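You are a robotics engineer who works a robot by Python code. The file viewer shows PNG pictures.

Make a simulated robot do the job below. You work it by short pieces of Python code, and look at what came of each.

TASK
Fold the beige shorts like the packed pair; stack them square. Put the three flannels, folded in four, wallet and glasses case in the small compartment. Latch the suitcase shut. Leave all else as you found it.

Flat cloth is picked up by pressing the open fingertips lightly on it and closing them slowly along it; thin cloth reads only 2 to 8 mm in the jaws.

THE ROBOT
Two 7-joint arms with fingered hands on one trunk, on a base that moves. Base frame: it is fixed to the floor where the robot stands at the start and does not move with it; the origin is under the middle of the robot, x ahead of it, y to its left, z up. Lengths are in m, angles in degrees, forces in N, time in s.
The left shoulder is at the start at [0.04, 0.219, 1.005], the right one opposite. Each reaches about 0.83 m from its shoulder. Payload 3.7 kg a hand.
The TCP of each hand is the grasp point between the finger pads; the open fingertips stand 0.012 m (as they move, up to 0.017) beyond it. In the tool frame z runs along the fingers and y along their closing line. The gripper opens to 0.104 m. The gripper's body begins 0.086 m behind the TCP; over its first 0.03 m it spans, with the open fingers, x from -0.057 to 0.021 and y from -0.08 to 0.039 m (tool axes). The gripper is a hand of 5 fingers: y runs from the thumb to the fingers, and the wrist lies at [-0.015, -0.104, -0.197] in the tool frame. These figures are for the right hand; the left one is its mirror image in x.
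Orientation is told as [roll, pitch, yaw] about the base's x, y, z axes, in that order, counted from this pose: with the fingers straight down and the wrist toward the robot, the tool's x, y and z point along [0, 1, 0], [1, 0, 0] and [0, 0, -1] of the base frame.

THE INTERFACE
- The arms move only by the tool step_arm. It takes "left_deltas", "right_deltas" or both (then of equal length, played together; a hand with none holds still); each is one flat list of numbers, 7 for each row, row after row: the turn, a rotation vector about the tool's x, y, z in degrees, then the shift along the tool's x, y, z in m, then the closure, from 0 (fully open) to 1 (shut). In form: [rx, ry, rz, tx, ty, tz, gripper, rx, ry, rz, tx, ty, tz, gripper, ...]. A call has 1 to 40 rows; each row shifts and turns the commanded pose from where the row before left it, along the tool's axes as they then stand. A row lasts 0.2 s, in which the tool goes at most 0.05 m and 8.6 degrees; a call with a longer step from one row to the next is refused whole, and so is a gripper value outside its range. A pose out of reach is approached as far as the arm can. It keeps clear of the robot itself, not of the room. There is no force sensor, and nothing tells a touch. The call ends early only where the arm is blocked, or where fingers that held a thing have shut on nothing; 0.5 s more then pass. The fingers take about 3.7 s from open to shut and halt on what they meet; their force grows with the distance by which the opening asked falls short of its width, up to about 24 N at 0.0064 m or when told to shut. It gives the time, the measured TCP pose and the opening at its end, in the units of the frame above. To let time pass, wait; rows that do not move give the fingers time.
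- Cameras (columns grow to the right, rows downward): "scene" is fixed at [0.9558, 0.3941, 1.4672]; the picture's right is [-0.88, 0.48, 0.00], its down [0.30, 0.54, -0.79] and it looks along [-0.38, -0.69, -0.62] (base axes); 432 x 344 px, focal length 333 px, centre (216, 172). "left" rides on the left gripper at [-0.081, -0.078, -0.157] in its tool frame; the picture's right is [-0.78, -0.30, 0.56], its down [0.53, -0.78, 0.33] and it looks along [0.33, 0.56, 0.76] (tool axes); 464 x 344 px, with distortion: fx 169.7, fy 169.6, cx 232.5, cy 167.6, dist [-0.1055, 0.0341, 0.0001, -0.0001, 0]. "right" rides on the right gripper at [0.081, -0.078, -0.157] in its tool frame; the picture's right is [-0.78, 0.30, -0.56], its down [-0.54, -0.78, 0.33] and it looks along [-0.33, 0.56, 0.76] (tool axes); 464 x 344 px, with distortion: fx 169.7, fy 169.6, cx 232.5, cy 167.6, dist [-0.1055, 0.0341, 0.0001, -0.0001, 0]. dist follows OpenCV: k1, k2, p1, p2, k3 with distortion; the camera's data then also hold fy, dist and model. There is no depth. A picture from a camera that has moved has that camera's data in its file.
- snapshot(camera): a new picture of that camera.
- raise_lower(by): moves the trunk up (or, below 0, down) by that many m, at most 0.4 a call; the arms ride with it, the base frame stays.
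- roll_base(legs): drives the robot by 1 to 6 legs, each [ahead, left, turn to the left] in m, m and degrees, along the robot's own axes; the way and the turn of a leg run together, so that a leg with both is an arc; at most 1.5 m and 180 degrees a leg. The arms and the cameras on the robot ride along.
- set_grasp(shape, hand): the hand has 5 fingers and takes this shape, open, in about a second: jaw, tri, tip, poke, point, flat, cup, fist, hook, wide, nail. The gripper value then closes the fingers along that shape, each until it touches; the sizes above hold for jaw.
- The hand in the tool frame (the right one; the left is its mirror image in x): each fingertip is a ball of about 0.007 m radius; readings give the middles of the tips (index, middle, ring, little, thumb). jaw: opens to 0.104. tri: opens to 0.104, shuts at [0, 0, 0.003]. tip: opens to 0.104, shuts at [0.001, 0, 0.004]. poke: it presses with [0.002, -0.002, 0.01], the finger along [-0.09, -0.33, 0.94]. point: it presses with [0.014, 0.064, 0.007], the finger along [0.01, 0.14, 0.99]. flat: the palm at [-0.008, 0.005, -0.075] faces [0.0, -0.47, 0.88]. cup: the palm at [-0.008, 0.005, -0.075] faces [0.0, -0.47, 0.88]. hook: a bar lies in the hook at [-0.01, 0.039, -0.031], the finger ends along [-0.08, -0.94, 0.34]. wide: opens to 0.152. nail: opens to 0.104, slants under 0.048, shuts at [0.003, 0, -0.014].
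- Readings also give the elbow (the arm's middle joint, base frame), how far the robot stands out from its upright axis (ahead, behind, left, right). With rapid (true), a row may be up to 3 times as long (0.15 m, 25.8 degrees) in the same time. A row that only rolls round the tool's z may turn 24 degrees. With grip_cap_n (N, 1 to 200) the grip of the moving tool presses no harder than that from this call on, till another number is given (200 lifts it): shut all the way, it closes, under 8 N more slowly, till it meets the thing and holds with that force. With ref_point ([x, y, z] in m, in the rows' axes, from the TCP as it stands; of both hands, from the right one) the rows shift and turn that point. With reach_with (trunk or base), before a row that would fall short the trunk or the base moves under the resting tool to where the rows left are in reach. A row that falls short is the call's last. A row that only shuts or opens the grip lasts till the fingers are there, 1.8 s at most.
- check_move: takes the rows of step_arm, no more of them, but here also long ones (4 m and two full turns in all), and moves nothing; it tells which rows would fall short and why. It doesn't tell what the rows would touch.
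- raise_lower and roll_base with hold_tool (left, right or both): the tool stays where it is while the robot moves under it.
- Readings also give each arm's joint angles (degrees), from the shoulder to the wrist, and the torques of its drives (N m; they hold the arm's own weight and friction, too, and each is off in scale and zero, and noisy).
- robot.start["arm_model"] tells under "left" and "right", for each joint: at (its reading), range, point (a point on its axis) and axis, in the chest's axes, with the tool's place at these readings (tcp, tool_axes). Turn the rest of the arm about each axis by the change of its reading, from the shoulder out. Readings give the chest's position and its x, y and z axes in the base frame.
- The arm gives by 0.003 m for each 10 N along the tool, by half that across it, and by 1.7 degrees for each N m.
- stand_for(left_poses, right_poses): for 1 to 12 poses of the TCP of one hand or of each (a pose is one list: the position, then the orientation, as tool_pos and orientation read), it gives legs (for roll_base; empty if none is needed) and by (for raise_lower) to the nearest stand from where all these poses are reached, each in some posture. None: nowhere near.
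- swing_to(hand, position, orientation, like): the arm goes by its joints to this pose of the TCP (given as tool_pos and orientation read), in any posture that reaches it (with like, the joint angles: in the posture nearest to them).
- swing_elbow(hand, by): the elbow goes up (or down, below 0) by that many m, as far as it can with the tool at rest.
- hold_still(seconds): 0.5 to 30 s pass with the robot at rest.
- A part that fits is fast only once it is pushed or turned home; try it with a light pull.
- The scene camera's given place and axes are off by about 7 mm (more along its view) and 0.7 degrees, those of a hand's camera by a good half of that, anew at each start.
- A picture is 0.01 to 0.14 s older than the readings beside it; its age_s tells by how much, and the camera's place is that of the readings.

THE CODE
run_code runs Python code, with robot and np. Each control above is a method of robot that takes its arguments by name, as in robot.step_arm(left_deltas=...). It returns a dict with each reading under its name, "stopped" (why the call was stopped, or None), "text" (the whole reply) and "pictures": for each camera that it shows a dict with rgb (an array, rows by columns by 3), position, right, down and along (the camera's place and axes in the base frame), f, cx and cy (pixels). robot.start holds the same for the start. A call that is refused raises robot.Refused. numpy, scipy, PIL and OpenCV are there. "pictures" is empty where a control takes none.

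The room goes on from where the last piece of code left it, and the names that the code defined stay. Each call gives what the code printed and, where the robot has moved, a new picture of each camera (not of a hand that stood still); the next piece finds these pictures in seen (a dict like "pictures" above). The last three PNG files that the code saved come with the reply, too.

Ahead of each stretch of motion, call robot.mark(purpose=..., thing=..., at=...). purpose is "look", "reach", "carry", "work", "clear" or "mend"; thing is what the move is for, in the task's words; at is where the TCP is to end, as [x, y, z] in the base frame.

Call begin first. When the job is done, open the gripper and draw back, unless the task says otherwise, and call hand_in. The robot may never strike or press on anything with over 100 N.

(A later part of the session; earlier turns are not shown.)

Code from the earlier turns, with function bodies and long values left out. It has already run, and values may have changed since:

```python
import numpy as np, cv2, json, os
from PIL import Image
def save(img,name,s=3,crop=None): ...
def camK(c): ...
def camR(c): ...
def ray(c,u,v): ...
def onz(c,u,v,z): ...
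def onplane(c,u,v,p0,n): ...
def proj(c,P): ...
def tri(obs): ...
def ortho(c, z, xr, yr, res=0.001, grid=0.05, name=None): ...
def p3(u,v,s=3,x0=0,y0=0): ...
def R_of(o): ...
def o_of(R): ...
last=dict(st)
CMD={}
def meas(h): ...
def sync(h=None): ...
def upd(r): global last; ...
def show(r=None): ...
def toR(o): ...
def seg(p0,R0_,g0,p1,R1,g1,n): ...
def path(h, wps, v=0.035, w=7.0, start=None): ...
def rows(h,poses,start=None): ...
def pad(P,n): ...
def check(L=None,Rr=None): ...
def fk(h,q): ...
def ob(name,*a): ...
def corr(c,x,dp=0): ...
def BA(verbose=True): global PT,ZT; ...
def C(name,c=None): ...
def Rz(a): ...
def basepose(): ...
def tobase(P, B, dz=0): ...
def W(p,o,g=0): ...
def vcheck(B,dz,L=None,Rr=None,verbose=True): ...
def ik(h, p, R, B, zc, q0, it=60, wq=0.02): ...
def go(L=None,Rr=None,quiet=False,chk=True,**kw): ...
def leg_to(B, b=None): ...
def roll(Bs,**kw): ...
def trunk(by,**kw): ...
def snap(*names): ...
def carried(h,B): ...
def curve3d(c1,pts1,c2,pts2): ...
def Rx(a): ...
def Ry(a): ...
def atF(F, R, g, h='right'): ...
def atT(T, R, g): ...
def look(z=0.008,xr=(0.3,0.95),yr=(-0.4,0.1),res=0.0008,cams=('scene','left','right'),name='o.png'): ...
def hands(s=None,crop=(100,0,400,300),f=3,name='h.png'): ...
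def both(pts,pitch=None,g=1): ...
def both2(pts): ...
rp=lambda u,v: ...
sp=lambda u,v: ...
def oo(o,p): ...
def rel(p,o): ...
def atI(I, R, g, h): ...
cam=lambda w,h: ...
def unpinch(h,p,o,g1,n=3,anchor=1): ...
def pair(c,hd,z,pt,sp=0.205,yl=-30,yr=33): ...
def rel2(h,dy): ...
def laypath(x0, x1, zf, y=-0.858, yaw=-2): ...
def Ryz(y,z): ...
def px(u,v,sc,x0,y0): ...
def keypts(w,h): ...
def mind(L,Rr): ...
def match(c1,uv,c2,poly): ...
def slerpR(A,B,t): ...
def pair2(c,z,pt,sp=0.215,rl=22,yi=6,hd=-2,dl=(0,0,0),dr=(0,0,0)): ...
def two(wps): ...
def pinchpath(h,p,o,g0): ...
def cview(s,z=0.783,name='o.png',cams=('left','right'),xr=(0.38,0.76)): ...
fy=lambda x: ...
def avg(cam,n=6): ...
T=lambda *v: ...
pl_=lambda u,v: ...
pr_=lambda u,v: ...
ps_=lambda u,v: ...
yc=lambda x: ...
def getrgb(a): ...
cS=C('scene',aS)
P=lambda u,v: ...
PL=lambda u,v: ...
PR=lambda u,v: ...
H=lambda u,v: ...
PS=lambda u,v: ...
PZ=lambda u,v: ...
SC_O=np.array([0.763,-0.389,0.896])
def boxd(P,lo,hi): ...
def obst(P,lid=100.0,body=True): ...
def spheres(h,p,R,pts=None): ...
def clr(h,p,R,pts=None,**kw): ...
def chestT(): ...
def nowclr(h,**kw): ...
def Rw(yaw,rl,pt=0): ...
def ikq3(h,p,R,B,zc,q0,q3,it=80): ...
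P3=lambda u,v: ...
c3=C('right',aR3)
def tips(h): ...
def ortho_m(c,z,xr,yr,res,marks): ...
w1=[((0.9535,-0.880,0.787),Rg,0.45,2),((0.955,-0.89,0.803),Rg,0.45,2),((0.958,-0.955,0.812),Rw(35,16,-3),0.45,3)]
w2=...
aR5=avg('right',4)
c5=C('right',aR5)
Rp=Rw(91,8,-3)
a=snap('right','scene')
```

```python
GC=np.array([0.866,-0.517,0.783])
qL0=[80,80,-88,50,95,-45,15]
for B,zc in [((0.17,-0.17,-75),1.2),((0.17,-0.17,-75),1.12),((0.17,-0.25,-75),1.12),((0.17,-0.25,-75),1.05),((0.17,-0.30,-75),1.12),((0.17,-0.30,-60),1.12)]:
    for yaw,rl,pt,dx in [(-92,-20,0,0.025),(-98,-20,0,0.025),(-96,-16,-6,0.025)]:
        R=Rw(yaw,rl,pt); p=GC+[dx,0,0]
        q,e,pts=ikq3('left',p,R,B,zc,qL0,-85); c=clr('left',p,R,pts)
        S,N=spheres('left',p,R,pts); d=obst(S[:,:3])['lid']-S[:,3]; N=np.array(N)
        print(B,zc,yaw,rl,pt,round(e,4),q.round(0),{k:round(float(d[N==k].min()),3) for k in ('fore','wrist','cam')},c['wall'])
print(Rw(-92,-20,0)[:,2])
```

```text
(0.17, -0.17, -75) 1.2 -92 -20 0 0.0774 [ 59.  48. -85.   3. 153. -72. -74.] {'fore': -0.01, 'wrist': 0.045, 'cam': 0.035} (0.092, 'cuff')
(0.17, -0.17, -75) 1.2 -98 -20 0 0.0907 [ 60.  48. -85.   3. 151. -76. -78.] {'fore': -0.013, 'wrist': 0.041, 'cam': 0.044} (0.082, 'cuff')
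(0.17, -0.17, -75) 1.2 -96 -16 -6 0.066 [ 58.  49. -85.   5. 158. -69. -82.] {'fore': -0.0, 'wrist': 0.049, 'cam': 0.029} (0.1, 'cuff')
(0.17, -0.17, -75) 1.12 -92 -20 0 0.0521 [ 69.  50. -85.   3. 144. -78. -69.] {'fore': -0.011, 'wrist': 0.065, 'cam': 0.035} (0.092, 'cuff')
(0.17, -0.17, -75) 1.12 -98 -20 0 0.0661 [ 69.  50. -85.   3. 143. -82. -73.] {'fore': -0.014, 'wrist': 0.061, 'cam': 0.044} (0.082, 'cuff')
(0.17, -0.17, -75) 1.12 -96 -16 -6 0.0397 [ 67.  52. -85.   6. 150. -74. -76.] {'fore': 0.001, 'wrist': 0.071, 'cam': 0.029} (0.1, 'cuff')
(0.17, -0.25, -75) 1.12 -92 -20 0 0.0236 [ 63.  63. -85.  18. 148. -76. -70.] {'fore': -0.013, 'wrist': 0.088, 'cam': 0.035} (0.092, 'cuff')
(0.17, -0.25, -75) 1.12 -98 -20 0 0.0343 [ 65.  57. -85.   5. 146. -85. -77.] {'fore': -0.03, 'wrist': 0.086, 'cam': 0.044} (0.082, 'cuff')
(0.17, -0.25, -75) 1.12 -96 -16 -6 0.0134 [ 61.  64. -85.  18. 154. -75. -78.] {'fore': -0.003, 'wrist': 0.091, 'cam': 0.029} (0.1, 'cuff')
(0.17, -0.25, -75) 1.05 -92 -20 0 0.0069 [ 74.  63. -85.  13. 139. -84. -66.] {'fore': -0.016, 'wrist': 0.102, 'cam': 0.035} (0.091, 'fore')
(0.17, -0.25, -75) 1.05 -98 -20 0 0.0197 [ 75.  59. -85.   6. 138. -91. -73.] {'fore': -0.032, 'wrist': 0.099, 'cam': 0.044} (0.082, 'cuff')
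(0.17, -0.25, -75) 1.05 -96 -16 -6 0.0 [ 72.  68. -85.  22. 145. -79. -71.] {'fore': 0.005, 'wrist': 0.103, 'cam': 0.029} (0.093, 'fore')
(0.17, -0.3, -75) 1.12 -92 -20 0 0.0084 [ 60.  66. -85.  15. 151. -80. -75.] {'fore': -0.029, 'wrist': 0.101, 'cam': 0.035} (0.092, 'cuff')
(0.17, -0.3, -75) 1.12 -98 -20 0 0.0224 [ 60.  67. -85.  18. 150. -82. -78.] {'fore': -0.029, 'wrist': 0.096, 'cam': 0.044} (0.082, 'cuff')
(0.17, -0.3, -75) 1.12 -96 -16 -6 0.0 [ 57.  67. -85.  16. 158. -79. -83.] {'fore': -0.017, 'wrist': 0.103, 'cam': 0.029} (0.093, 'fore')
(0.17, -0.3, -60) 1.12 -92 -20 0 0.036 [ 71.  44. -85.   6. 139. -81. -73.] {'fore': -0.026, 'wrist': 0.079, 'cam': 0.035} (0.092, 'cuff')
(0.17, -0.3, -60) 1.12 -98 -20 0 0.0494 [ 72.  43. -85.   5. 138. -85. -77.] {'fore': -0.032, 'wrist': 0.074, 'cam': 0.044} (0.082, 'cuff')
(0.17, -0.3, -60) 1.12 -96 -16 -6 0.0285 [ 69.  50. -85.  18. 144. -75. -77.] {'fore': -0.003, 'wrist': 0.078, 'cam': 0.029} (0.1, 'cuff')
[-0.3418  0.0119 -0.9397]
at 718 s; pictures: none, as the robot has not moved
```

```python
import itertools,time
t0=time.time(); res=[]
for bx,by,hd,zc in [(0.19,-0.2,-85,1.0),(0.19,-0.28,-85,1.0),(0.19,-0.36,-85,1.0),(0.19,-0.44,-85,1.0),(0.19,-0.36,-70,1.0)]:
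    for yaw,rl,pt,dx in itertools.product((-88,-96,-104),(-4,-10,-16),(-6,-14),(0.02,0.032)):
        R=Rw(yaw,rl,pt); p=GC+[dx,0,0]
        q,e,pts=ikq3('left',p,R,(bx,by,hd),zc,[80,85,-88,50,130,-70,-60],-85,it=30)
        if e>0.001: continue
        S,N=spheres('left',p,R,pts); o=obst(S[:,:3]); d=np.minimum(o['lid'],o['body'])-S[:,3]; N=np.array(N)
        res.append((round(float(d.min()),3),N[d.argmin()],bx,by,hd,zc,yaw,rl,pt,dx,q.round(0).tolist()))
res.sort(key=lambda r:-r[0])
for r_ in res[:25]: print(r_)
print(time.time()-t0)
```

```text
(0.04, np.str_('fore'), 0.19, -0.2, -85, 1.0, -104, -16, -14, 0.02, [70.0, 85.0, -85.0, 35.0, 155.0, -78.0, -73.0])
(0.039, np.str_('cam'), 0.19, -0.2, -85, 1.0, -104, -10, -14, 0.032, [71.0, 87.0, -85.0, 39.0, 153.0, -73.0, -76.0])
(0.036, np.str_('cam'), 0.19, -0.2, -85, 1.0, -96, -16, -14, 0.032, [69.0, 89.0, -85.0, 42.0, 156.0, -69.0, -68.0])
(0.036, np.str_('cam'), 0.19, -0.36, -70, 1.0, -96, -16, -14, 0.032, [71.0, 88.0, -85.0, 51.0, 153.0, -73.0, -71.0])
(0.034, np.str_('fore'), 0.19, -0.36, -70, 1.0, -104, -10, -14, 0.032, [73.0, 87.0, -85.0, 49.0, 150.0, -76.0, -79.0])
(0.031, np.str_('fore'), 0.19, -0.2, -85, 1.0, -96, -16, -6, 0.032, [76.0, 84.0, -85.0, 36.0, 142.0, -75.0, -62.0])
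(0.03, np.str_('fore'), 0.19, -0.36, -70, 1.0, -104, -16, -14, 0.02, [72.0, 85.0, -85.0, 47.0, 151.0, -81.0, -75.0])
(0.028, np.str_('fore'), 0.19, -0.2, -85, 1.0, -104, -16, -14, 0.032, [72.0, 80.0, -85.0, 24.0, 154.0, -84.0, -75.0])
(0.027, np.str_('cam'), 0.19, -0.2, -85, 1.0, -104, -10, -14, 0.02, [70.0, 90.0, -85.0, 46.0, 153.0, -69.0, -74.0])
(0.027, np.str_('cam'), 0.19, -0.36, -70, 1.0, -104, -10, -14, 0.02, [72.0, 90.0, -85.0, 55.0, 150.0, -73.0, -78.0])
(0.026, np.str_('cam'), 0.19, -0.2, -85, 1.0, -104, -4, -14, 0.032, [70.0, 92.0, -85.0, 49.0, 152.0, -64.0, -78.0])
(0.026, np.str_('fore'), 0.19, -0.2, -85, 1.0, -104, -10, -6, 0.032, [77.0, 84.0, -85.0, 37.0, 139.0, -77.0, -70.0])
(0.026, np.str_('cam'), 0.19, -0.36, -70, 1.0, -104, -4, -14, 0.032, [73.0, 91.0, -85.0, 58.0, 149.0, -69.0, -81.0])
(0.025, np.str_('fore'), 0.19, -0.28, -85, 1.0, -96, -16, -6, 0.032, [67.0, 98.0, -85.0, 48.0, 151.0, -73.0, -67.0])
(0.024, np.str_('cam'), 0.19, -0.2, -85, 1.0, -96, -16, -6, 0.02, [75.0, 88.0, -85.0, 44.0, 142.0, -72.0, -60.0])
(0.024, np.str_('cam'), 0.19, -0.2, -85, 1.0, -96, -16, -14, 0.02, [68.0, 92.0, -85.0, 49.0, 156.0, -65.0, -67.0])
(0.024, np.str_('cam'), 0.19, -0.28, -85, 1.0, -96, -16, -6, 0.02, [66.0, 100.0, -85.0, 54.0, 151.0, -70.0, -66.0])
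(0.024, np.str_('fore'), 0.19, -0.36, -70, 1.0, -96, -16, -6, 0.02, [76.0, 88.0, -85.0, 55.0, 140.0, -75.0, -63.0])
(0.024, np.str_('cam'), 0.19, -0.36, -70, 1.0, -96, -16, -14, 0.02, [70.0, 91.0, -85.0, 57.0, 153.0, -70.0, -70.0])
(0.024, np.str_('fore'), 0.19, -0.36, -70, 1.0, -104, -16, -14, 0.032, [73.0, 82.0, -85.0, 39.0, 151.0, -84.0, -77.0])
(0.023, np.str_('fore'), 0.19, -0.36, -70, 1.0, -96, -16, -6, 0.032, [77.0, 85.0, -85.0, 49.0, 140.0, -77.0, -65.0])
(0.022, np.str_('cam'), 0.19, -0.2, -85, 1.0, -104, -10, -6, 0.02, [77.0, 87.0, -85.0, 44.0, 139.0, -74.0, -67.0])
(0.021, np.str_('cam'), 0.19, -0.2, -85, 1.0, -88, -16, -6, 0.032, [74.0, 91.0, -85.0, 48.0, 142.0, -65.0, -53.0])
(0.021, np.str_('cam'), 0.19, -0.28, -85, 1.0, -88, -16, -6, 0.032, [64.0, 103.0, -85.0, 57.0, 153.0, -63.0, -61.0])
(0.021, np.str_('fore'), 0.19, -0.28, -85, 1.0, -104, -10, -6, 0.02, [69.0, 100.0, -85.0, 55.0, 147.0, -72.0, -73.0])
0.7798678874969482
at 718 s; pictures: none, as the robot has not moved
```

```python
aS2=avg('scene',5); cS2=C('scene',aS2)
B=basepose(); Rb=Rz(B[2]); ch=np.array(last['chest position'])
# rectified front view of the robot at the plane 0.09 ahead of the chest
def plane_view(c,o,eu,ev,ur,vr,res):
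    U,V=np.meshgrid(np.arange(ur[0],ur[1],res),np.arange(vr[1],vr[0],-res))
    Pp=o+U[...,None]*eu+V[...,None]*ev
    uv=proj(c,Pp.reshape(-1,3)).reshape(U.shape+(2,)).astype(np.float32)
    im=cv2.remap(c['rgb'],uv[...,0],uv[...,1],cv2.INTER_CUBIC); ov=im.copy(); g=0.05 if ur[1]-ur[0]>0.25 else 0.01
    for u in np.arange(np.ceil(ur[0]/g)*g,ur[1],g):
        x=int(round((u-ur[0])/res)); cv2.line(ov,(x,0),(x,im.shape[0]),(255,255,255),1)
    for v in np.arange(np.ceil(vr[0]/g)*g,vr[1],g):
        y=int(round((vr[1]-v)/res)); cv2.line(ov,(0,y),(im.shape[1],y),(255,255,255),1)
    im=cv2.addWeighted(ov,0.2,im,0.8,0)
    for u in np.arange(np.ceil(ur[0]/g)*g,ur[1],g): cv2.putText(im,'%.2f'%u,(int(round((u-ur[0])/res))-16,12),0,0.38,(255,0,0),1)
    for v in np.arange(np.ceil(vr[0]/g)*g,vr[1],g): cv2.putText(im,'%.2f'%v,(2,int(round((vr[1]-v)/res))-2),0,0.38,(255,0,0),1)
    return im
Image.fromarray(np.hstack([plane_view(cS2,np.r_[ch[:2],0]+Rb@np.array([d,0,0]),Rb@np.array([0,1.,0]),np.array([0,0,1.]),(-0.35,0.35),(0.35,1.15),0.001) for d in (0.1,0.0)])).save('pv_223.png')
```

```text
at 718 s; pictures: pv_223.png
```

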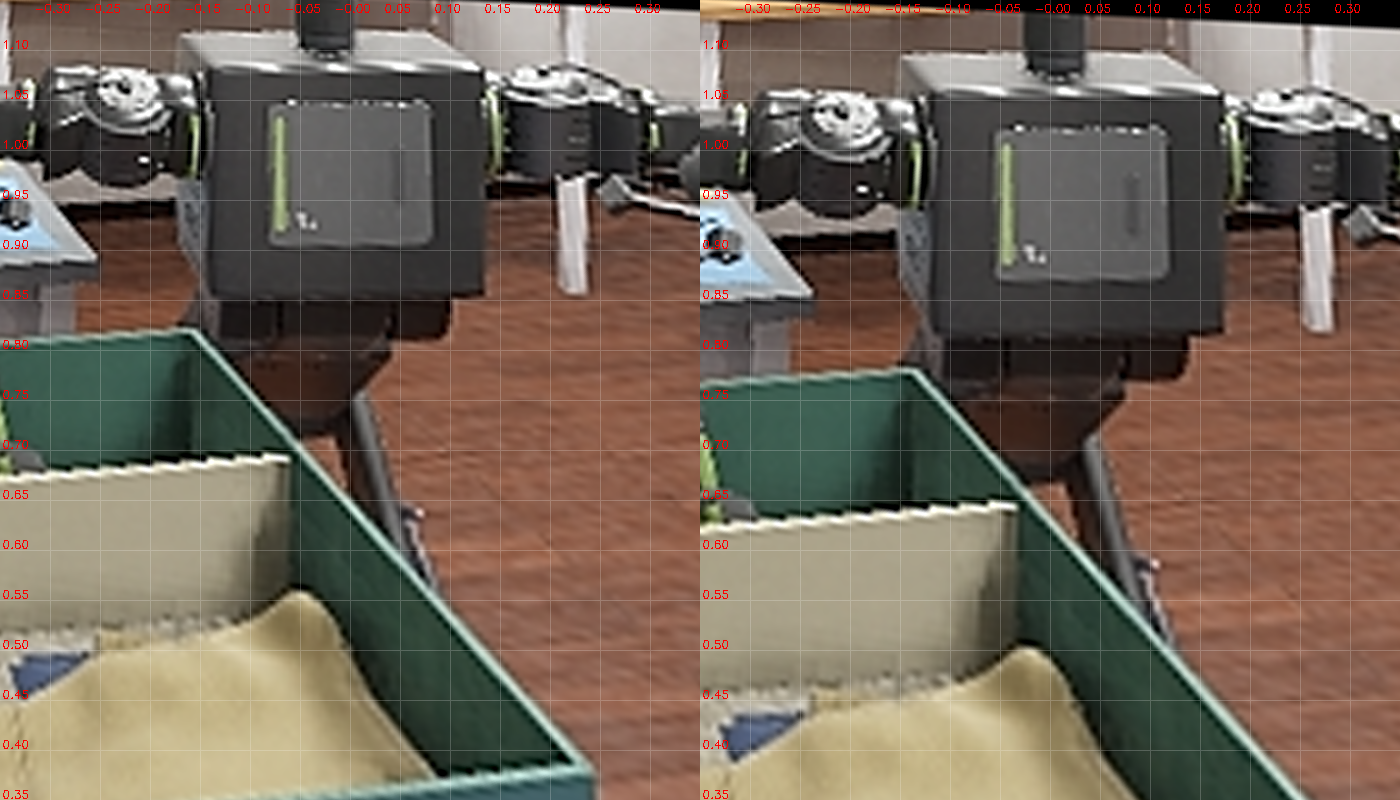

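```python
print('far tables',[onz(cS2,*uv,0.76).round(2) for uv in [(410,38),(318,5),(150,4)]],'legs',[onz(cS2,*uv,0).round(2) for uv in [(404,128),(383,117),(248,59)]])
BG=np.array([0.18,-0.28,-77.0])
rideL=tobase([(np.array([0.875,-0.25,0.90]),Rw(-92,-10,-14),0.1)],BG,0)[0]; print(rideL[0],o_of(rideL[1]))
Rp=Rw(91,8,-3)
Rr=path('right',[((0.617,-0.869,0.829),Rp,0.45,1),((0.617,-0.869,0.829),Rp,0.08,1),((0.617,-0.869,0.829),Rp,0.08,1),((0.617,-0.869,0.85),Rp,0.08,2),((0.61,-0.869,0.93),Rw(90,6,-8),0.1,3),((0.53,-0.83,1.0),Rw(85,0,-25),0.3,5)])
L=path('left',[((-0.28,-0.76,0.89),slerpR(CMD['left'][1],rideL[1],0.5),0.25,7),(rideL[0],rideL[1],0.1,6)])
print(len(L),len(Rr)); t=check(L,Rr)
for p,R,g in Rr[6::2]: print(clr('right',p,R,body=False))
```

```text
far tables [array([-1.56, -1.15,  0.76]), array([-1.72, -2.32,  0.76]), array([-0.23, -3.05,  0.76])] legs [array([-1.75, -1.04,  0.  ]), array([-1.76, -1.26,  0.  ]), array([-1.49, -3.14,  0.  ])]
[-0.5081 -0.9682  0.9   ] [-10.2997 -13.7831  67.0791]
13 13
every row is in reach
left fingertips at the last pose, as now bent (base frame): [[-0.488, -0.938, 0.904], [-0.503, -0.931, 0.902], [-0.519, -0.924, 0.903], [-0.535, -0.917, 0.912], [-0.521, -0.999, 0.888]]
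right fingertips at the last pose, as now bent (base frame): [[0.528, -0.783, 1.016], [0.545, -0.783, 1.017], [0.562, -0.787, 1.019], [0.575, -0.796, 1.033], [0.526, -0.873, 0.975]]
{'lid': (0.081, 'palm'), 'wall': (0.399, 'cuff'), 'body': (0.058, 'thumbbase'), 'z': (0.938, 'thumbbase')}
{'lid': (0.11, 'palm'), 'wall': (0.427, 'cuff'), 'body': (0.09, 'thumbbase'), 'z': (0.974, 'thumbbase')}
{'lid': (0.151, 'palm'), 'wall': (0.47, 'palm'), 'body': (0.113, 'thumbbase'), 'z': (0.995, 'thumbbase')}
{'lid': (0.192, 'palm'), 'wall': (0.507, 'palm'), 'body': (0.136, 'thumbbase'), 'z': (1.015, 'thumbbase')}
at 718 s; pictures: scene
```

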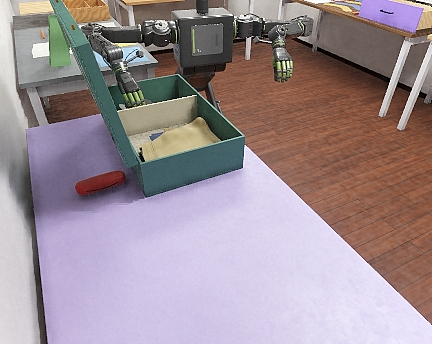

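```python
robot.mark(purpose='clear',thing='wallet',at=[0.53,-0.83,1.0])
go(L,Rr)
aR6=avg('right',4); c6=C('right',aR6); save(aR6['rgb'],'z_224.png',3)
Image.fromarray(ortho(c6,0.825,(0.40,0.76),(-0.99,-0.74),0.0004)).save('o_224.png')
print(nowclr('right',body=False))
```

```text
Traceback (most recent call last):
  File "code243", line 2, in <module>
    go(L,Rr)
    ~~^^^^^^
  File "code12", line 13, in go
    r=upd(robot.step_arm(**a,**kw))
          ~~~~~~~~~~~~~~^^^^^^^^^^
Refused: row 8 steps farther than a row can; nothing moved
at 718 s; pictures: scene
```

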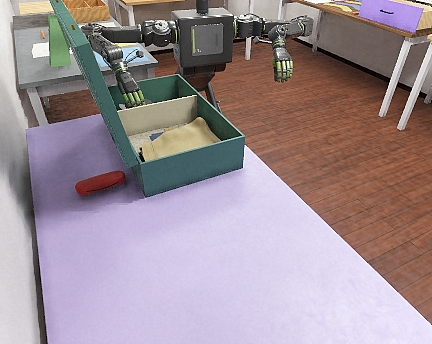

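```python
L=path('left',[((-0.27,-0.78,0.89),slerpR(CMD['left'][1],rideL[1],0.5),0.25,7),(rideL[0],rideL[1],0.1,7)])
go(L,Rr)
aR6=avg('right',4); c6=C('right',aR6); save(aR6['rgb'],'z_224.png',3)
Image.fromarray(ortho(c6,0.825,(0.40,0.76),(-0.99,-0.74),0.0004)).save('o_224.png')
print(nowclr('right',body=False))
```

```text
t 722.2 stopped: None
left [-0.5089 -0.9681  0.8976] [-10.5, -14.0, 67.3] w 0.0931 q [94.4, 122.3, -77.3, 58.7, 131.6, -96.2, -65.8] elb [-0.3668, -1.234, 0.9991]
right [ 0.5297 -0.83    0.9989] [-0.2, -25.3, 85.1] w 0.0739 q [72.3, 83.9, -41.4, 130.5, 67.6, -67.6, 43.7] elb [0.6839, -1.2232, 1.006]
base [0.1417, -1.2167, 79.6] chest [0.142, -1.2149, 1.0053] [-0.243, 0.228]
left err [-0.0008  0.0001 -0.0024] tips [[-0.0059, 0.0535, 0.0034], [0.0109, 0.0536, 0.0041], [0.0277, 0.0534, 0.0004], [0.0425, 0.0525, -0.0158], [0.0002, -0.0545, 0.003]] tq [-3.73, -2.03, 5.43, 1.11, 0.97, 0.31, 0.04]
right err [-0.0003  0.     -0.0011] tips [[0.0062, 0.0432, 0.0047], [-0.0107, 0.0438, 0.0041], [-0.0265, 0.0434, -0.0003], [-0.0439, 0.0462, -0.0125], [-0.0005, -0.0447, 0.0028]] tq [6.89, 3.41, 5.0, -1.69, -0.72, 0.88, -0.02]
{'lid': (0.165, 'fore'), 'wall': (0.341, 'upper'), 'body': (0.134, 'thumbbase'), 'z': (0.949, 'upper')}
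at 722 s; pictures: scene, right, left, z_224.png, o_224.png
```

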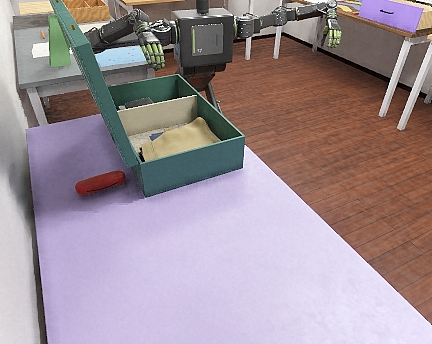

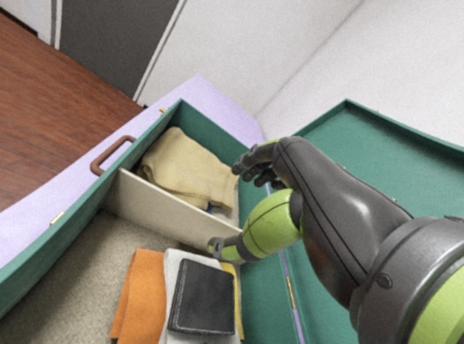

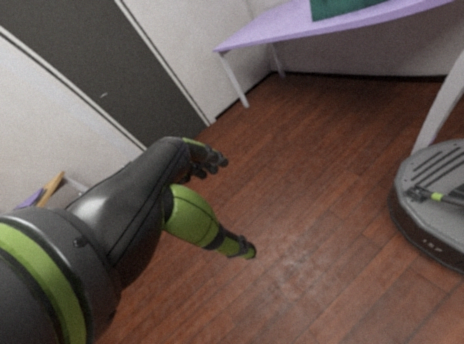

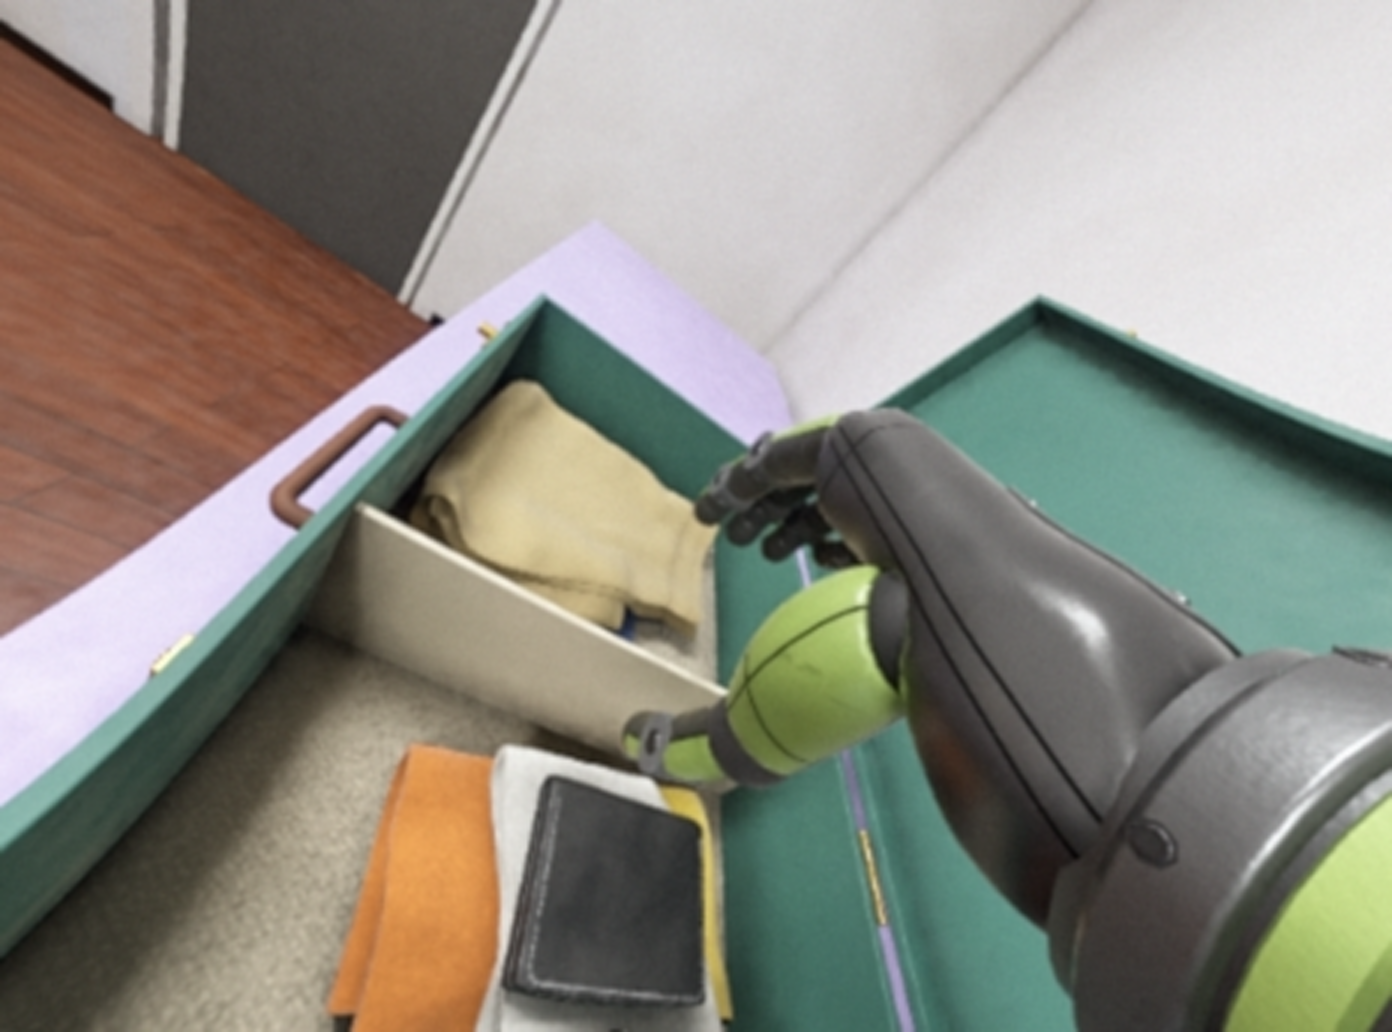

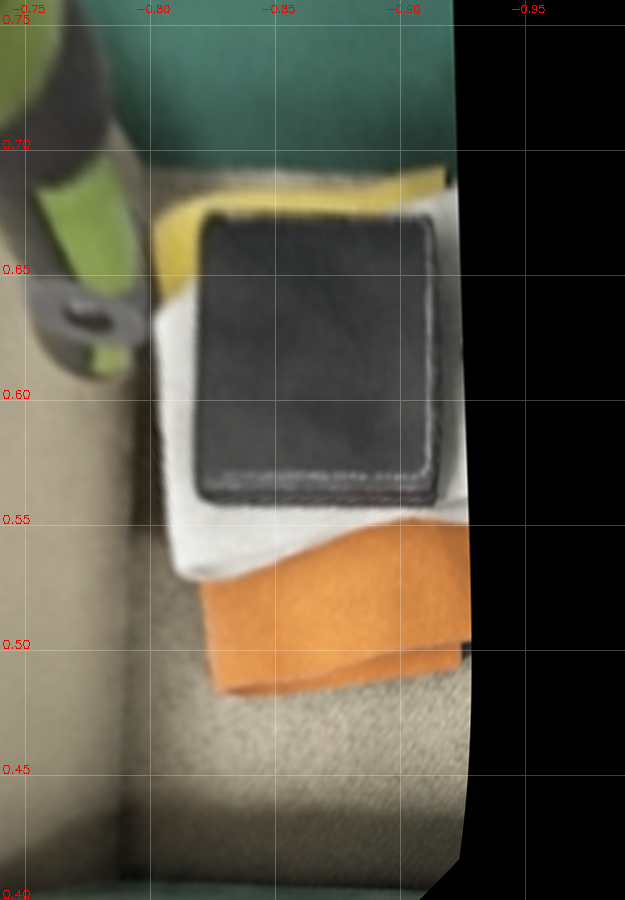

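```python
def arcposes(Bs,n=8):
    b0=basepose(); out=[]
    for Bt in Bs:
        lg=leg_to(Bt,b0)
        for f in np.linspace(0,1,n+1)[1:]:
            th=np.radians(lg[2]*f)
            V=np.array([[np.sin(th),-(1-np.cos(th))],[1-np.cos(th),np.sin(th)]])/np.radians(lg[2]) if abs(lg[2])>1e-3 else np.eye(2)*f
            out.append(np.r_[b0[:2]+Rz(b0[2])[:2,:2]@V@np.array(lg[:2]),b0[2]+lg[2]*f])
        b0=np.array(Bt,float)
    return out
def sweep(Bs,n=6,**kw):
    b0=basepose(); c,Rc=chestT()
    for b in arcposes(Bs,n):
        Rm=Rz(b[2]-b0[2]); w=lambda p:(p-np.r_[b0[:2],0])@Rm.T+np.r_[b[:2],0]; o=[]
        for h in ('left','right'):
            pts=fk(h,last[h+'_joint angles'])[2]@Rc.T+c; p,R=meas(h); cc=clr(h,w(p),Rm@R,w(pts),**kw)
            o.append((w(p).round(2).tolist(),cc['lid'][0],cc['body'][0]))
        print(b.round(2),'leg',min(np.linalg.norm(b[:2]-l) for l in ([0.324,-0.977],[0.325,-0.93],[0.353,-1.43])).round(3),o)
Bs=[(0.03,-0.93,20.0),(0.18,-0.27,-77.0)]
sweep(Bs)
```

```text
[ 0.1  -1.18 69.67] leg 0.3 [([-0.49, -0.82, 0.9], 0.785, 0.443), ([0.55, -0.87, 1.0], 0.173, 0.118)]
[ 0.07 -1.14 59.73] leg 0.299 [([-0.46, -0.68, 0.9], 0.79, 0.443), ([0.57, -0.9, 1.0], 0.161, 0.118)]
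[ 0.05 -1.09 49.8 ] leg 0.298 [([-0.39, -0.55, 0.9], 0.788, 0.44), ([0.58, -0.95, 1.0], 0.157, 0.12)]
[ 0.03 -1.04 39.87] leg 0.297 [([-0.31, -0.43, 0.9], 0.773, 0.426), ([0.58, -0.99, 1.0], 0.165, 0.129)]
[ 0.03 -0.98 29.93] leg 0.297 [([-0.2, -0.33, 0.9], 0.746, 0.399), ([0.57, -1.03, 1.0], 0.19, 0.145)]
[ 0.03 -0.93 20.  ] leg 0.295 [([-0.08, -0.24, 0.9], 0.708, 0.361), ([0.56, -1.07, 1.0], 0.225, 0.163)]
[-0.03 -0.82  3.83] leg 0.371 [([0.05, -0.13, 0.9], 0.707, 0.361), ([0.44, -1.1, 1.0], 0.344, 0.174)]
[ -0.05  -0.69 -12.33] leg 0.447 [([0.22, -0.05, 0.9], 0.627, 0.33), ([0.32, -1.09, 1.0], 0.457, 0.205)]
[ -0.04  -0.57 -28.5 ] leg 0.518 [([0.39, -0.03, 0.9], 0.502, 0.271), ([0.2, -1.06, 1.0], 0.561, 0.266)]
[  0.    -0.45 -44.67] leg 0.581 [([0.57, -0.05, 0.9], 0.371, 0.197), ([0.1, -0.99, 1.0], 0.654, 0.334)]
[  0.08  -0.35 -60.83] leg 0.634 [([0.74, -0.12, 0.9], 0.246, 0.133), ([0.03, -0.89, 1.0], 0.729, 0.4)]
[  0.18  -0.27 -77.  ] leg 0.676 [([0.88, -0.24, 0.9], 0.143, 0.101), ([-0.02, -0.78, 1.0], 0.736, 0.389)]
at 722 s; pictures: none, as the robot has not moved
```

```python
robot.mark(purpose='reach',thing='glasses case',at=[0.892,-0.517,0.784])
r=roll([(0.03,-0.93,20.0),(0.175,-0.27,-77.0)])
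print(nowclr('left'))
aL7=avg('left',6); c7=C('left',aL7); aS7=avg('scene',4); cS7=C('scene',aS7)
save(aL7['rgb'],'z_225.png',3); save(aS7['rgb'],'sc_225.png',3)
Image.fromarray(np.hstack([ortho(c,0.783,(0.74,1.0),(-0.60,-0.34),0.0005) for c in (cS,c7,c3)])).save('o_225.png')
```

```text
t 729.8 stopped: None
left [ 0.8649 -0.2273  0.8975] [-10.5, -14.0, -89.2] w 0.0931 q [94.4, 122.2, -77.3, 58.6, 131.6, -96.1, -65.8] elb [0.6281, -0.0411, 0.9991]
right [-0.0321 -0.7687  0.9991] [-0.3, -25.3, -71.4] w 0.0739 q [72.2, 84.0, -41.4, 130.6, 67.6, -67.6, 43.8] elb [-0.331, -0.47, 1.0059]
base [0.1697, -0.2645, -76.9] chest [0.1691, -0.2614, 1.0052] [-0.243, 0.229]
{'lid': (0.15, 'palm'), 'wall': (0.158, 'fore'), 'body': (0.11, 'upper'), 'z': (0.924, 'thumbbase')}
at 730 s; pictures: scene, right, left, z_225.png, sc_225.png, o_225.png
```

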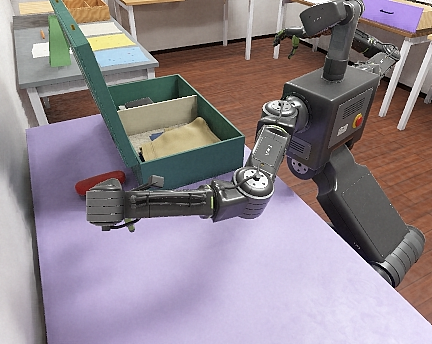

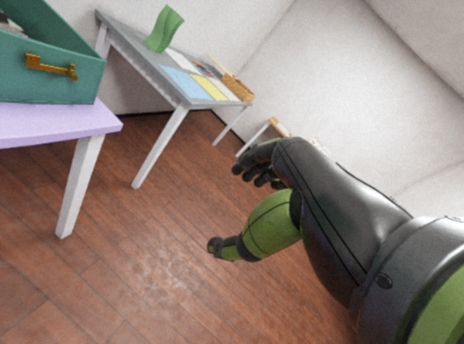

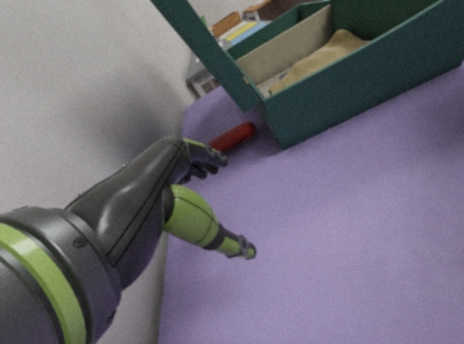

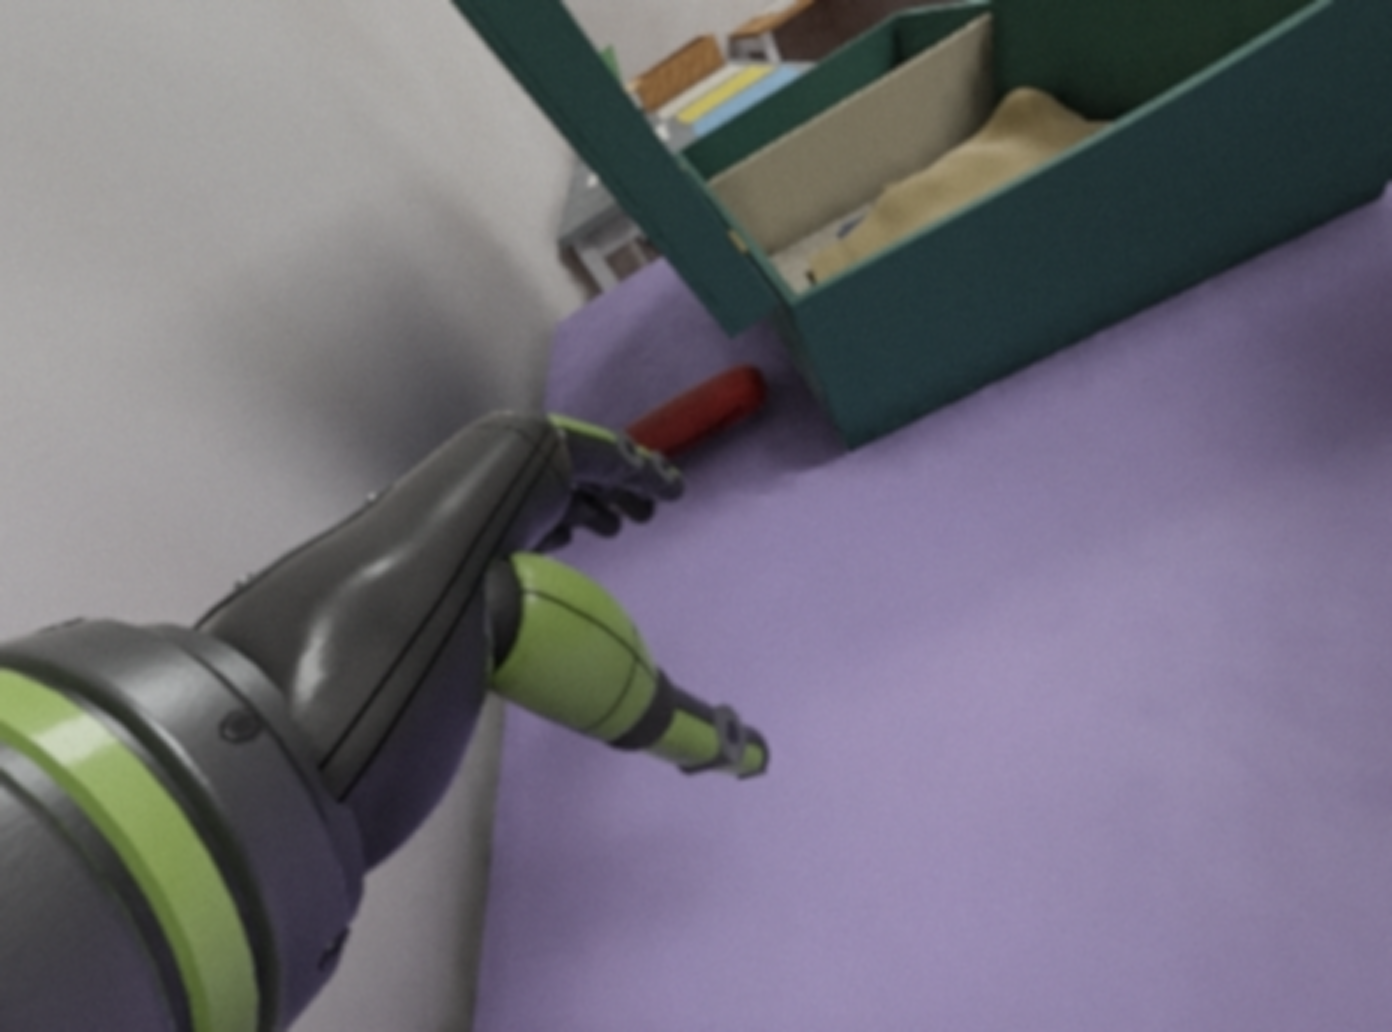

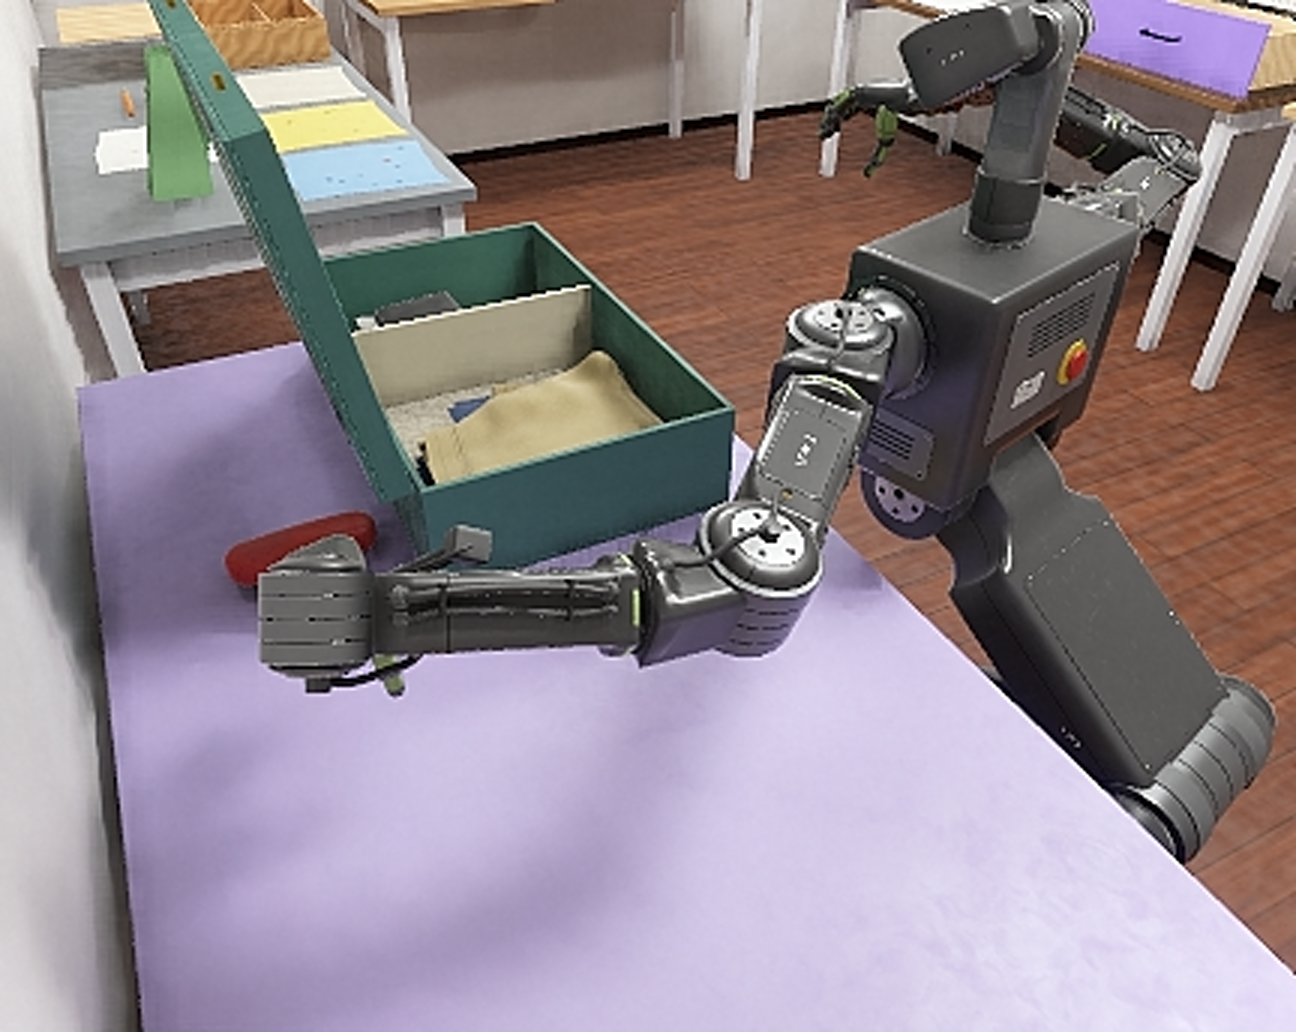

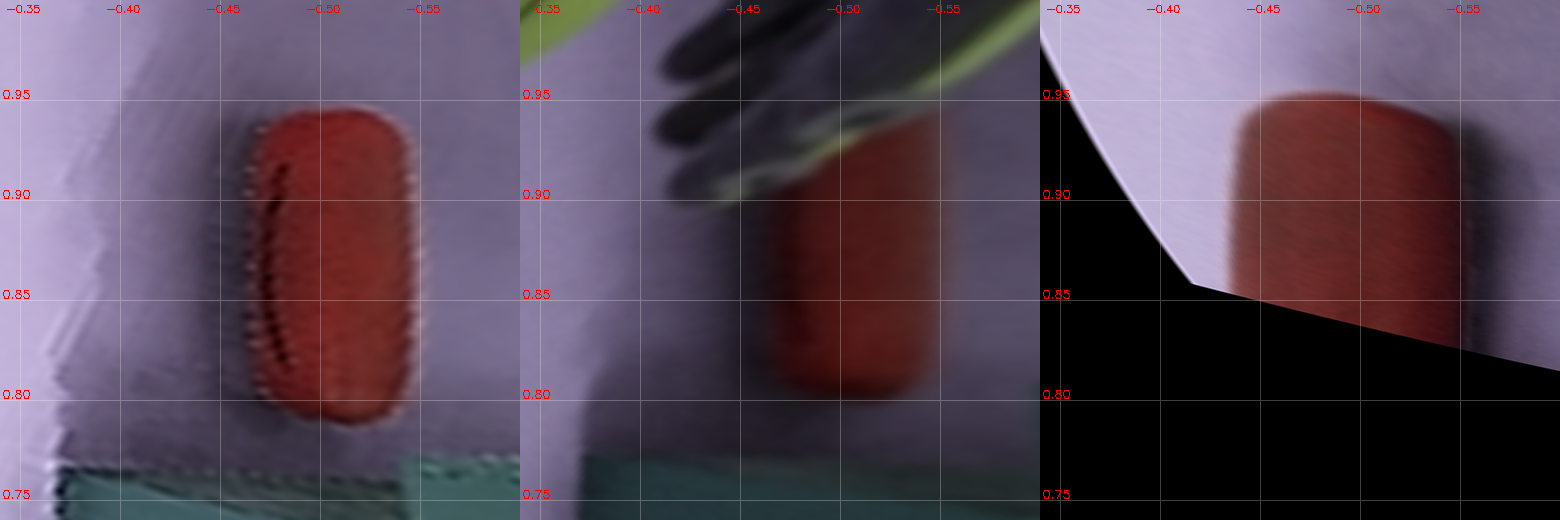

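```python
print('BL top',onz(c7,*P3(797,300),0.896),'BL bottom',onz(c7,*P3(851,448),0.7645),'FL bottom',onz(c7,*P3(1383,195),0.7645),'lid lower outer',onz(c7,*P3(735,336),0.891))
SC_O0=SC_O.copy(); SC_O=SC_O0+np.array([0.008,0.002,0])
GC=np.array([0.875,-0.507,0.785]); Bn=(0.1691,-0.2614,-76.9); res=[]
for yaw,rl,pt,dx in itertools.product((-90,-94,-98),(-6,-10,-14),(-6,-10,-14,-18),(0.012,0.02,0.028)):
    R=Rw(yaw,rl,pt); p=GC+[dx,0,0]
    q,e,pts=ikq3('left',p,R,Bn,1.005,[80,85,-88,50,140,-70,-60],-85,it=30)
    if e>0.001: continue
    S,N=spheres('left',p,R,pts); o=obst(S[:,:3]); d=np.minimum(o['lid'],o['body'])-S[:,3]; N=np.array(N)
    res.append((round(float(d.min()),3),str(N[d.argmin()]),yaw,rl,pt,dx,round(float(d[N=='fore'].min()),3),q.round(0).tolist()))
res.sort(key=lambda r:-r[0])
for r_ in res[:30]: print(r_)
```

```text
BL top [ 0.7657 -0.3845  0.896 ] BL bottom [ 0.7685 -0.392   0.7645] FL bottom [ 0.4238 -0.3734  0.7645] lid lower outer [ 0.8058 -0.3938  0.891 ]
(0.036, 'cam', -98, -14, -18, 0.028, 0.042, [70.0, 81.0, -85.0, 32.0, 159.0, -77.0, -77.0])
(0.032, 'fore', -98, -14, -14, 0.028, 0.032, [73.0, 79.0, -85.0, 30.0, 152.0, -79.0, -74.0])
(0.029, 'cam', -98, -14, -18, 0.02, 0.046, [69.0, 84.0, -85.0, 38.0, 159.0, -73.0, -76.0])
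(0.028, 'cam', -98, -10, -18, 0.028, 0.049, [69.0, 85.0, -85.0, 40.0, 158.0, -70.0, -78.0])
(0.026, 'cam', -94, -14, -18, 0.028, 0.051, [68.0, 85.0, -85.0, 41.0, 160.0, -69.0, -74.0])
(0.025, 'cam', -98, -14, -14, 0.02, 0.037, [72.0, 82.0, -85.0, 37.0, 152.0, -75.0, -73.0])
(0.023, 'cam', -94, -14, -14, 0.028, 0.042, [72.0, 84.0, -85.0, 39.0, 153.0, -71.0, -70.0])
(0.023, 'cam', -98, -10, -14, 0.028, 0.04, [73.0, 84.0, -85.0, 39.0, 151.0, -72.0, -75.0])
(0.023, 'cam', -98, -14, -10, 0.02, 0.026, [75.0, 81.0, -85.0, 35.0, 146.0, -78.0, -70.0])
(0.022, 'cam', -94, -14, -10, 0.028, 0.031, [75.0, 82.0, -85.0, 37.0, 146.0, -74.0, -67.0])
(0.022, 'fore', -98, -14, -10, 0.028, 0.022, [76.0, 77.0, -85.0, 28.0, 145.0, -81.0, -72.0])
(0.021, 'cam', -98, -14, -18, 0.012, 0.048, [68.0, 86.0, -85.0, 43.0, 159.0, -71.0, -75.0])
(0.02, 'fore', -94, -14, -6, 0.028, 0.02, [78.0, 80.0, -85.0, 34.0, 140.0, -77.0, -65.0])
(0.02, 'cam', -98, -6, -18, 0.028, 0.051, [69.0, 88.0, -85.0, 47.0, 158.0, -65.0, -80.0])
(0.02, 'cam', -98, -10, -10, 0.028, 0.03, [76.0, 82.0, -85.0, 38.0, 144.0, -74.0, -72.0])
(0.02, 'cam', -98, -10, -18, 0.02, 0.049, [69.0, 87.0, -85.0, 45.0, 158.0, -68.0, -78.0])
(0.019, 'cam', -94, -14, -18, 0.02, 0.052, [68.0, 88.0, -85.0, 45.0, 160.0, -67.0, -73.0])
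(0.018, 'cam', -94, -10, -18, 0.028, 0.053, [68.0, 88.0, -85.0, 47.0, 159.0, -64.0, -75.0])
(0.018, 'cam', -98, -10, -6, 0.028, 0.019, [78.0, 81.0, -85.0, 37.0, 138.0, -76.0, -69.0])
(0.017, 'cam', -98, -14, -14, 0.012, 0.04, [72.0, 85.0, -85.0, 42.0, 152.0, -73.0, -72.0])
(0.016, 'cam', -90, -14, -18, 0.028, 0.055, [67.0, 89.0, -85.0, 48.0, 161.0, -62.0, -71.0])
(0.016, 'cam', -94, -14, -14, 0.02, 0.043, [71.0, 86.0, -85.0, 44.0, 153.0, -69.0, -69.0])
(0.016, 'cam', -98, -10, -14, 0.02, 0.041, [72.0, 86.0, -85.0, 44.0, 151.0, -69.0, -74.0])
(0.015, 'cam', -90, -14, -6, 0.028, 0.028, [77.0, 83.0, -85.0, 41.0, 139.0, -71.0, -60.0])
(0.015, 'cam', -94, -14, -6, 0.02, 0.024, [77.0, 82.0, -85.0, 40.0, 140.0, -74.0, -63.0])
(0.015, 'fore', -98, -14, -6, 0.02, 0.015, [78.0, 79.0, -85.0, 33.0, 139.0, -80.0, -68.0])
(0.015, 'cam', -98, -14, -10, 0.012, 0.03, [75.0, 83.0, -85.0, 41.0, 146.0, -75.0, -69.0])
(0.014, 'cam', -90, -14, -10, 0.028, 0.037, [74.0, 85.0, -85.0, 43.0, 146.0, -68.0, -63.0])
(0.014, 'cam', -90, -14, -14, 0.028, 0.047, [71.0, 87.0, -85.0, 46.0, 153.0, -65.0, -67.0])
(0.014, 'cam', -94, -14, -10, 0.02, 0.034, [74.0, 84.0, -85.0, 42.0, 146.0, -71.0, -66.0])
at 730 s; pictures: none, as the robot has not moved
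```

```python
Rc_=Rw(-97,-14,-14); pc=np.array([0.899,-0.507,0.7885])
L=path('left',[((0.89,-0.35,0.855),Rw(-94,-13,-15),0.12,4),((0.901,-0.445,0.825),Rw(-97,-14,-15),0.15,3),((0.899,-0.505,0.82),Rc_,0.15,3)])
q=last['left_joint angles']
for p,R,g in L[1::2]+[(pc,Rc_,0)]:
    q,e,pts=ikq3('left',p,R,Bn,1.005,q,-82); c=clr('left',p,R,pts); print(p.round(3),round(e,4),q.round(0),c['lid'],c['body'],c['wall'])
t=check(L+path('left',[(pc,Rc_,0.15,2)],start=L[-1]),None)
```

```text
[ 0.877 -0.289  0.876] 0.0028 [ 63. 118. -82.  59. 162. -81. -78.] (0.099, 'palm') (0.11, 'upper') (0.138, 'fore')
[ 0.89  -0.35   0.855] 0.0 [ 69. 109. -82.  55. 156. -79. -73.] (0.075, 'palm') (0.11, 'upper') (0.117, 'fore')
[ 0.897 -0.413  0.835] 0.0 [ 72.  98. -82.  48. 152. -79. -71.] (0.078, 'cam') (0.11, 'upper') (0.101, 'fore')
[ 0.9   -0.465  0.823] 0.0 [ 75.  90. -82.  42. 148. -78. -70.] (0.04, 'cam') (0.108, 'cam') (0.092, 'fore')
[ 0.899 -0.505  0.82 ] 0.0 [ 78.  84. -82.  38. 145. -78. -67.] (0.021, 'cam') (0.098, 'fore') (0.092, 'fore')
[ 0.899 -0.507  0.788] 0.0 [ 71.  82. -82.  36. 151. -75. -72.] (0.026, 'cam') (0.083, 'cam') (0.092, 'fore')
every row is in reach
left fingertips at the last pose, as now bent (base frame): [[0.888, -0.56, 0.8], [0.904, -0.562, 0.796], [0.922, -0.564, 0.795], [0.939, -0.56, 0.807], [0.9, -0.455, 0.774]]
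at 730 s; pictures: scene
```

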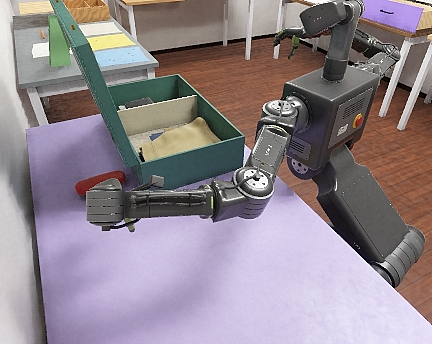

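```python
L=path('left',[((0.89,-0.35,0.855),Rw(-94,-13,-15),0.12,4),((0.901,-0.43,0.828),Rw(-97,-14,-15),0.15,3),((0.901,-0.485,0.82),Rc_,0.15,3)])
go(L); print(nowclr('left'))
aL8=avg('left',5); c8=C('left',aL8); aS8=avg('scene',3)
save(aL8['rgb'],'z_226.png',3); save(aS8['rgb'],'sc_226.png',7,(30,90,200,240))
Image.fromarray(np.hstack([ortho_m(c,0.785,(0.74,1.0),(-0.60,-0.38),0.0004,tips('left')) for c in (c8,)])).save('o_226.png')
```

```text
t 732.9 stopped: None
left [ 0.8999 -0.4859  0.8206] [-14.6, -13.7, -93.3] w 0.0888 q [96.2, 86.4, -105.5, 39.0, 150.3, -77.8, -69.7] elb [0.7071, -0.22, 1.005]
right [-0.0324 -0.7697  0.9983] [-0.3, -25.2, -71.4] w 0.0739 q [72.2, 84.1, -41.3, 130.7, 67.6, -67.6, 43.8] elb [-0.331, -0.4691, 1.0062]
base [0.1697, -0.2645, -76.9] chest [0.1697, -0.2626, 1.0053] [-0.243, 0.229]
left err [-0.0011 -0.0009  0.0006] tips [[-0.007, 0.0507, 0.0037], [0.0118, 0.0514, 0.0034], [0.0283, 0.051, -0.0008], [0.043, 0.0512, -0.017], [0.0004, -0.0531, 0.0033]] tq [6.21, -1.57, 4.4, -0.58, 0.9, 0.15, 0.15]
{'lid': (0.028, 'cam'), 'wall': (0.089, 'fore'), 'body': (0.101, 'cam'), 'z': (0.847, 'thumbbase')}
at 733 s; pictures: scene, left, z_226.png, sc_226.png, o_226.png
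```

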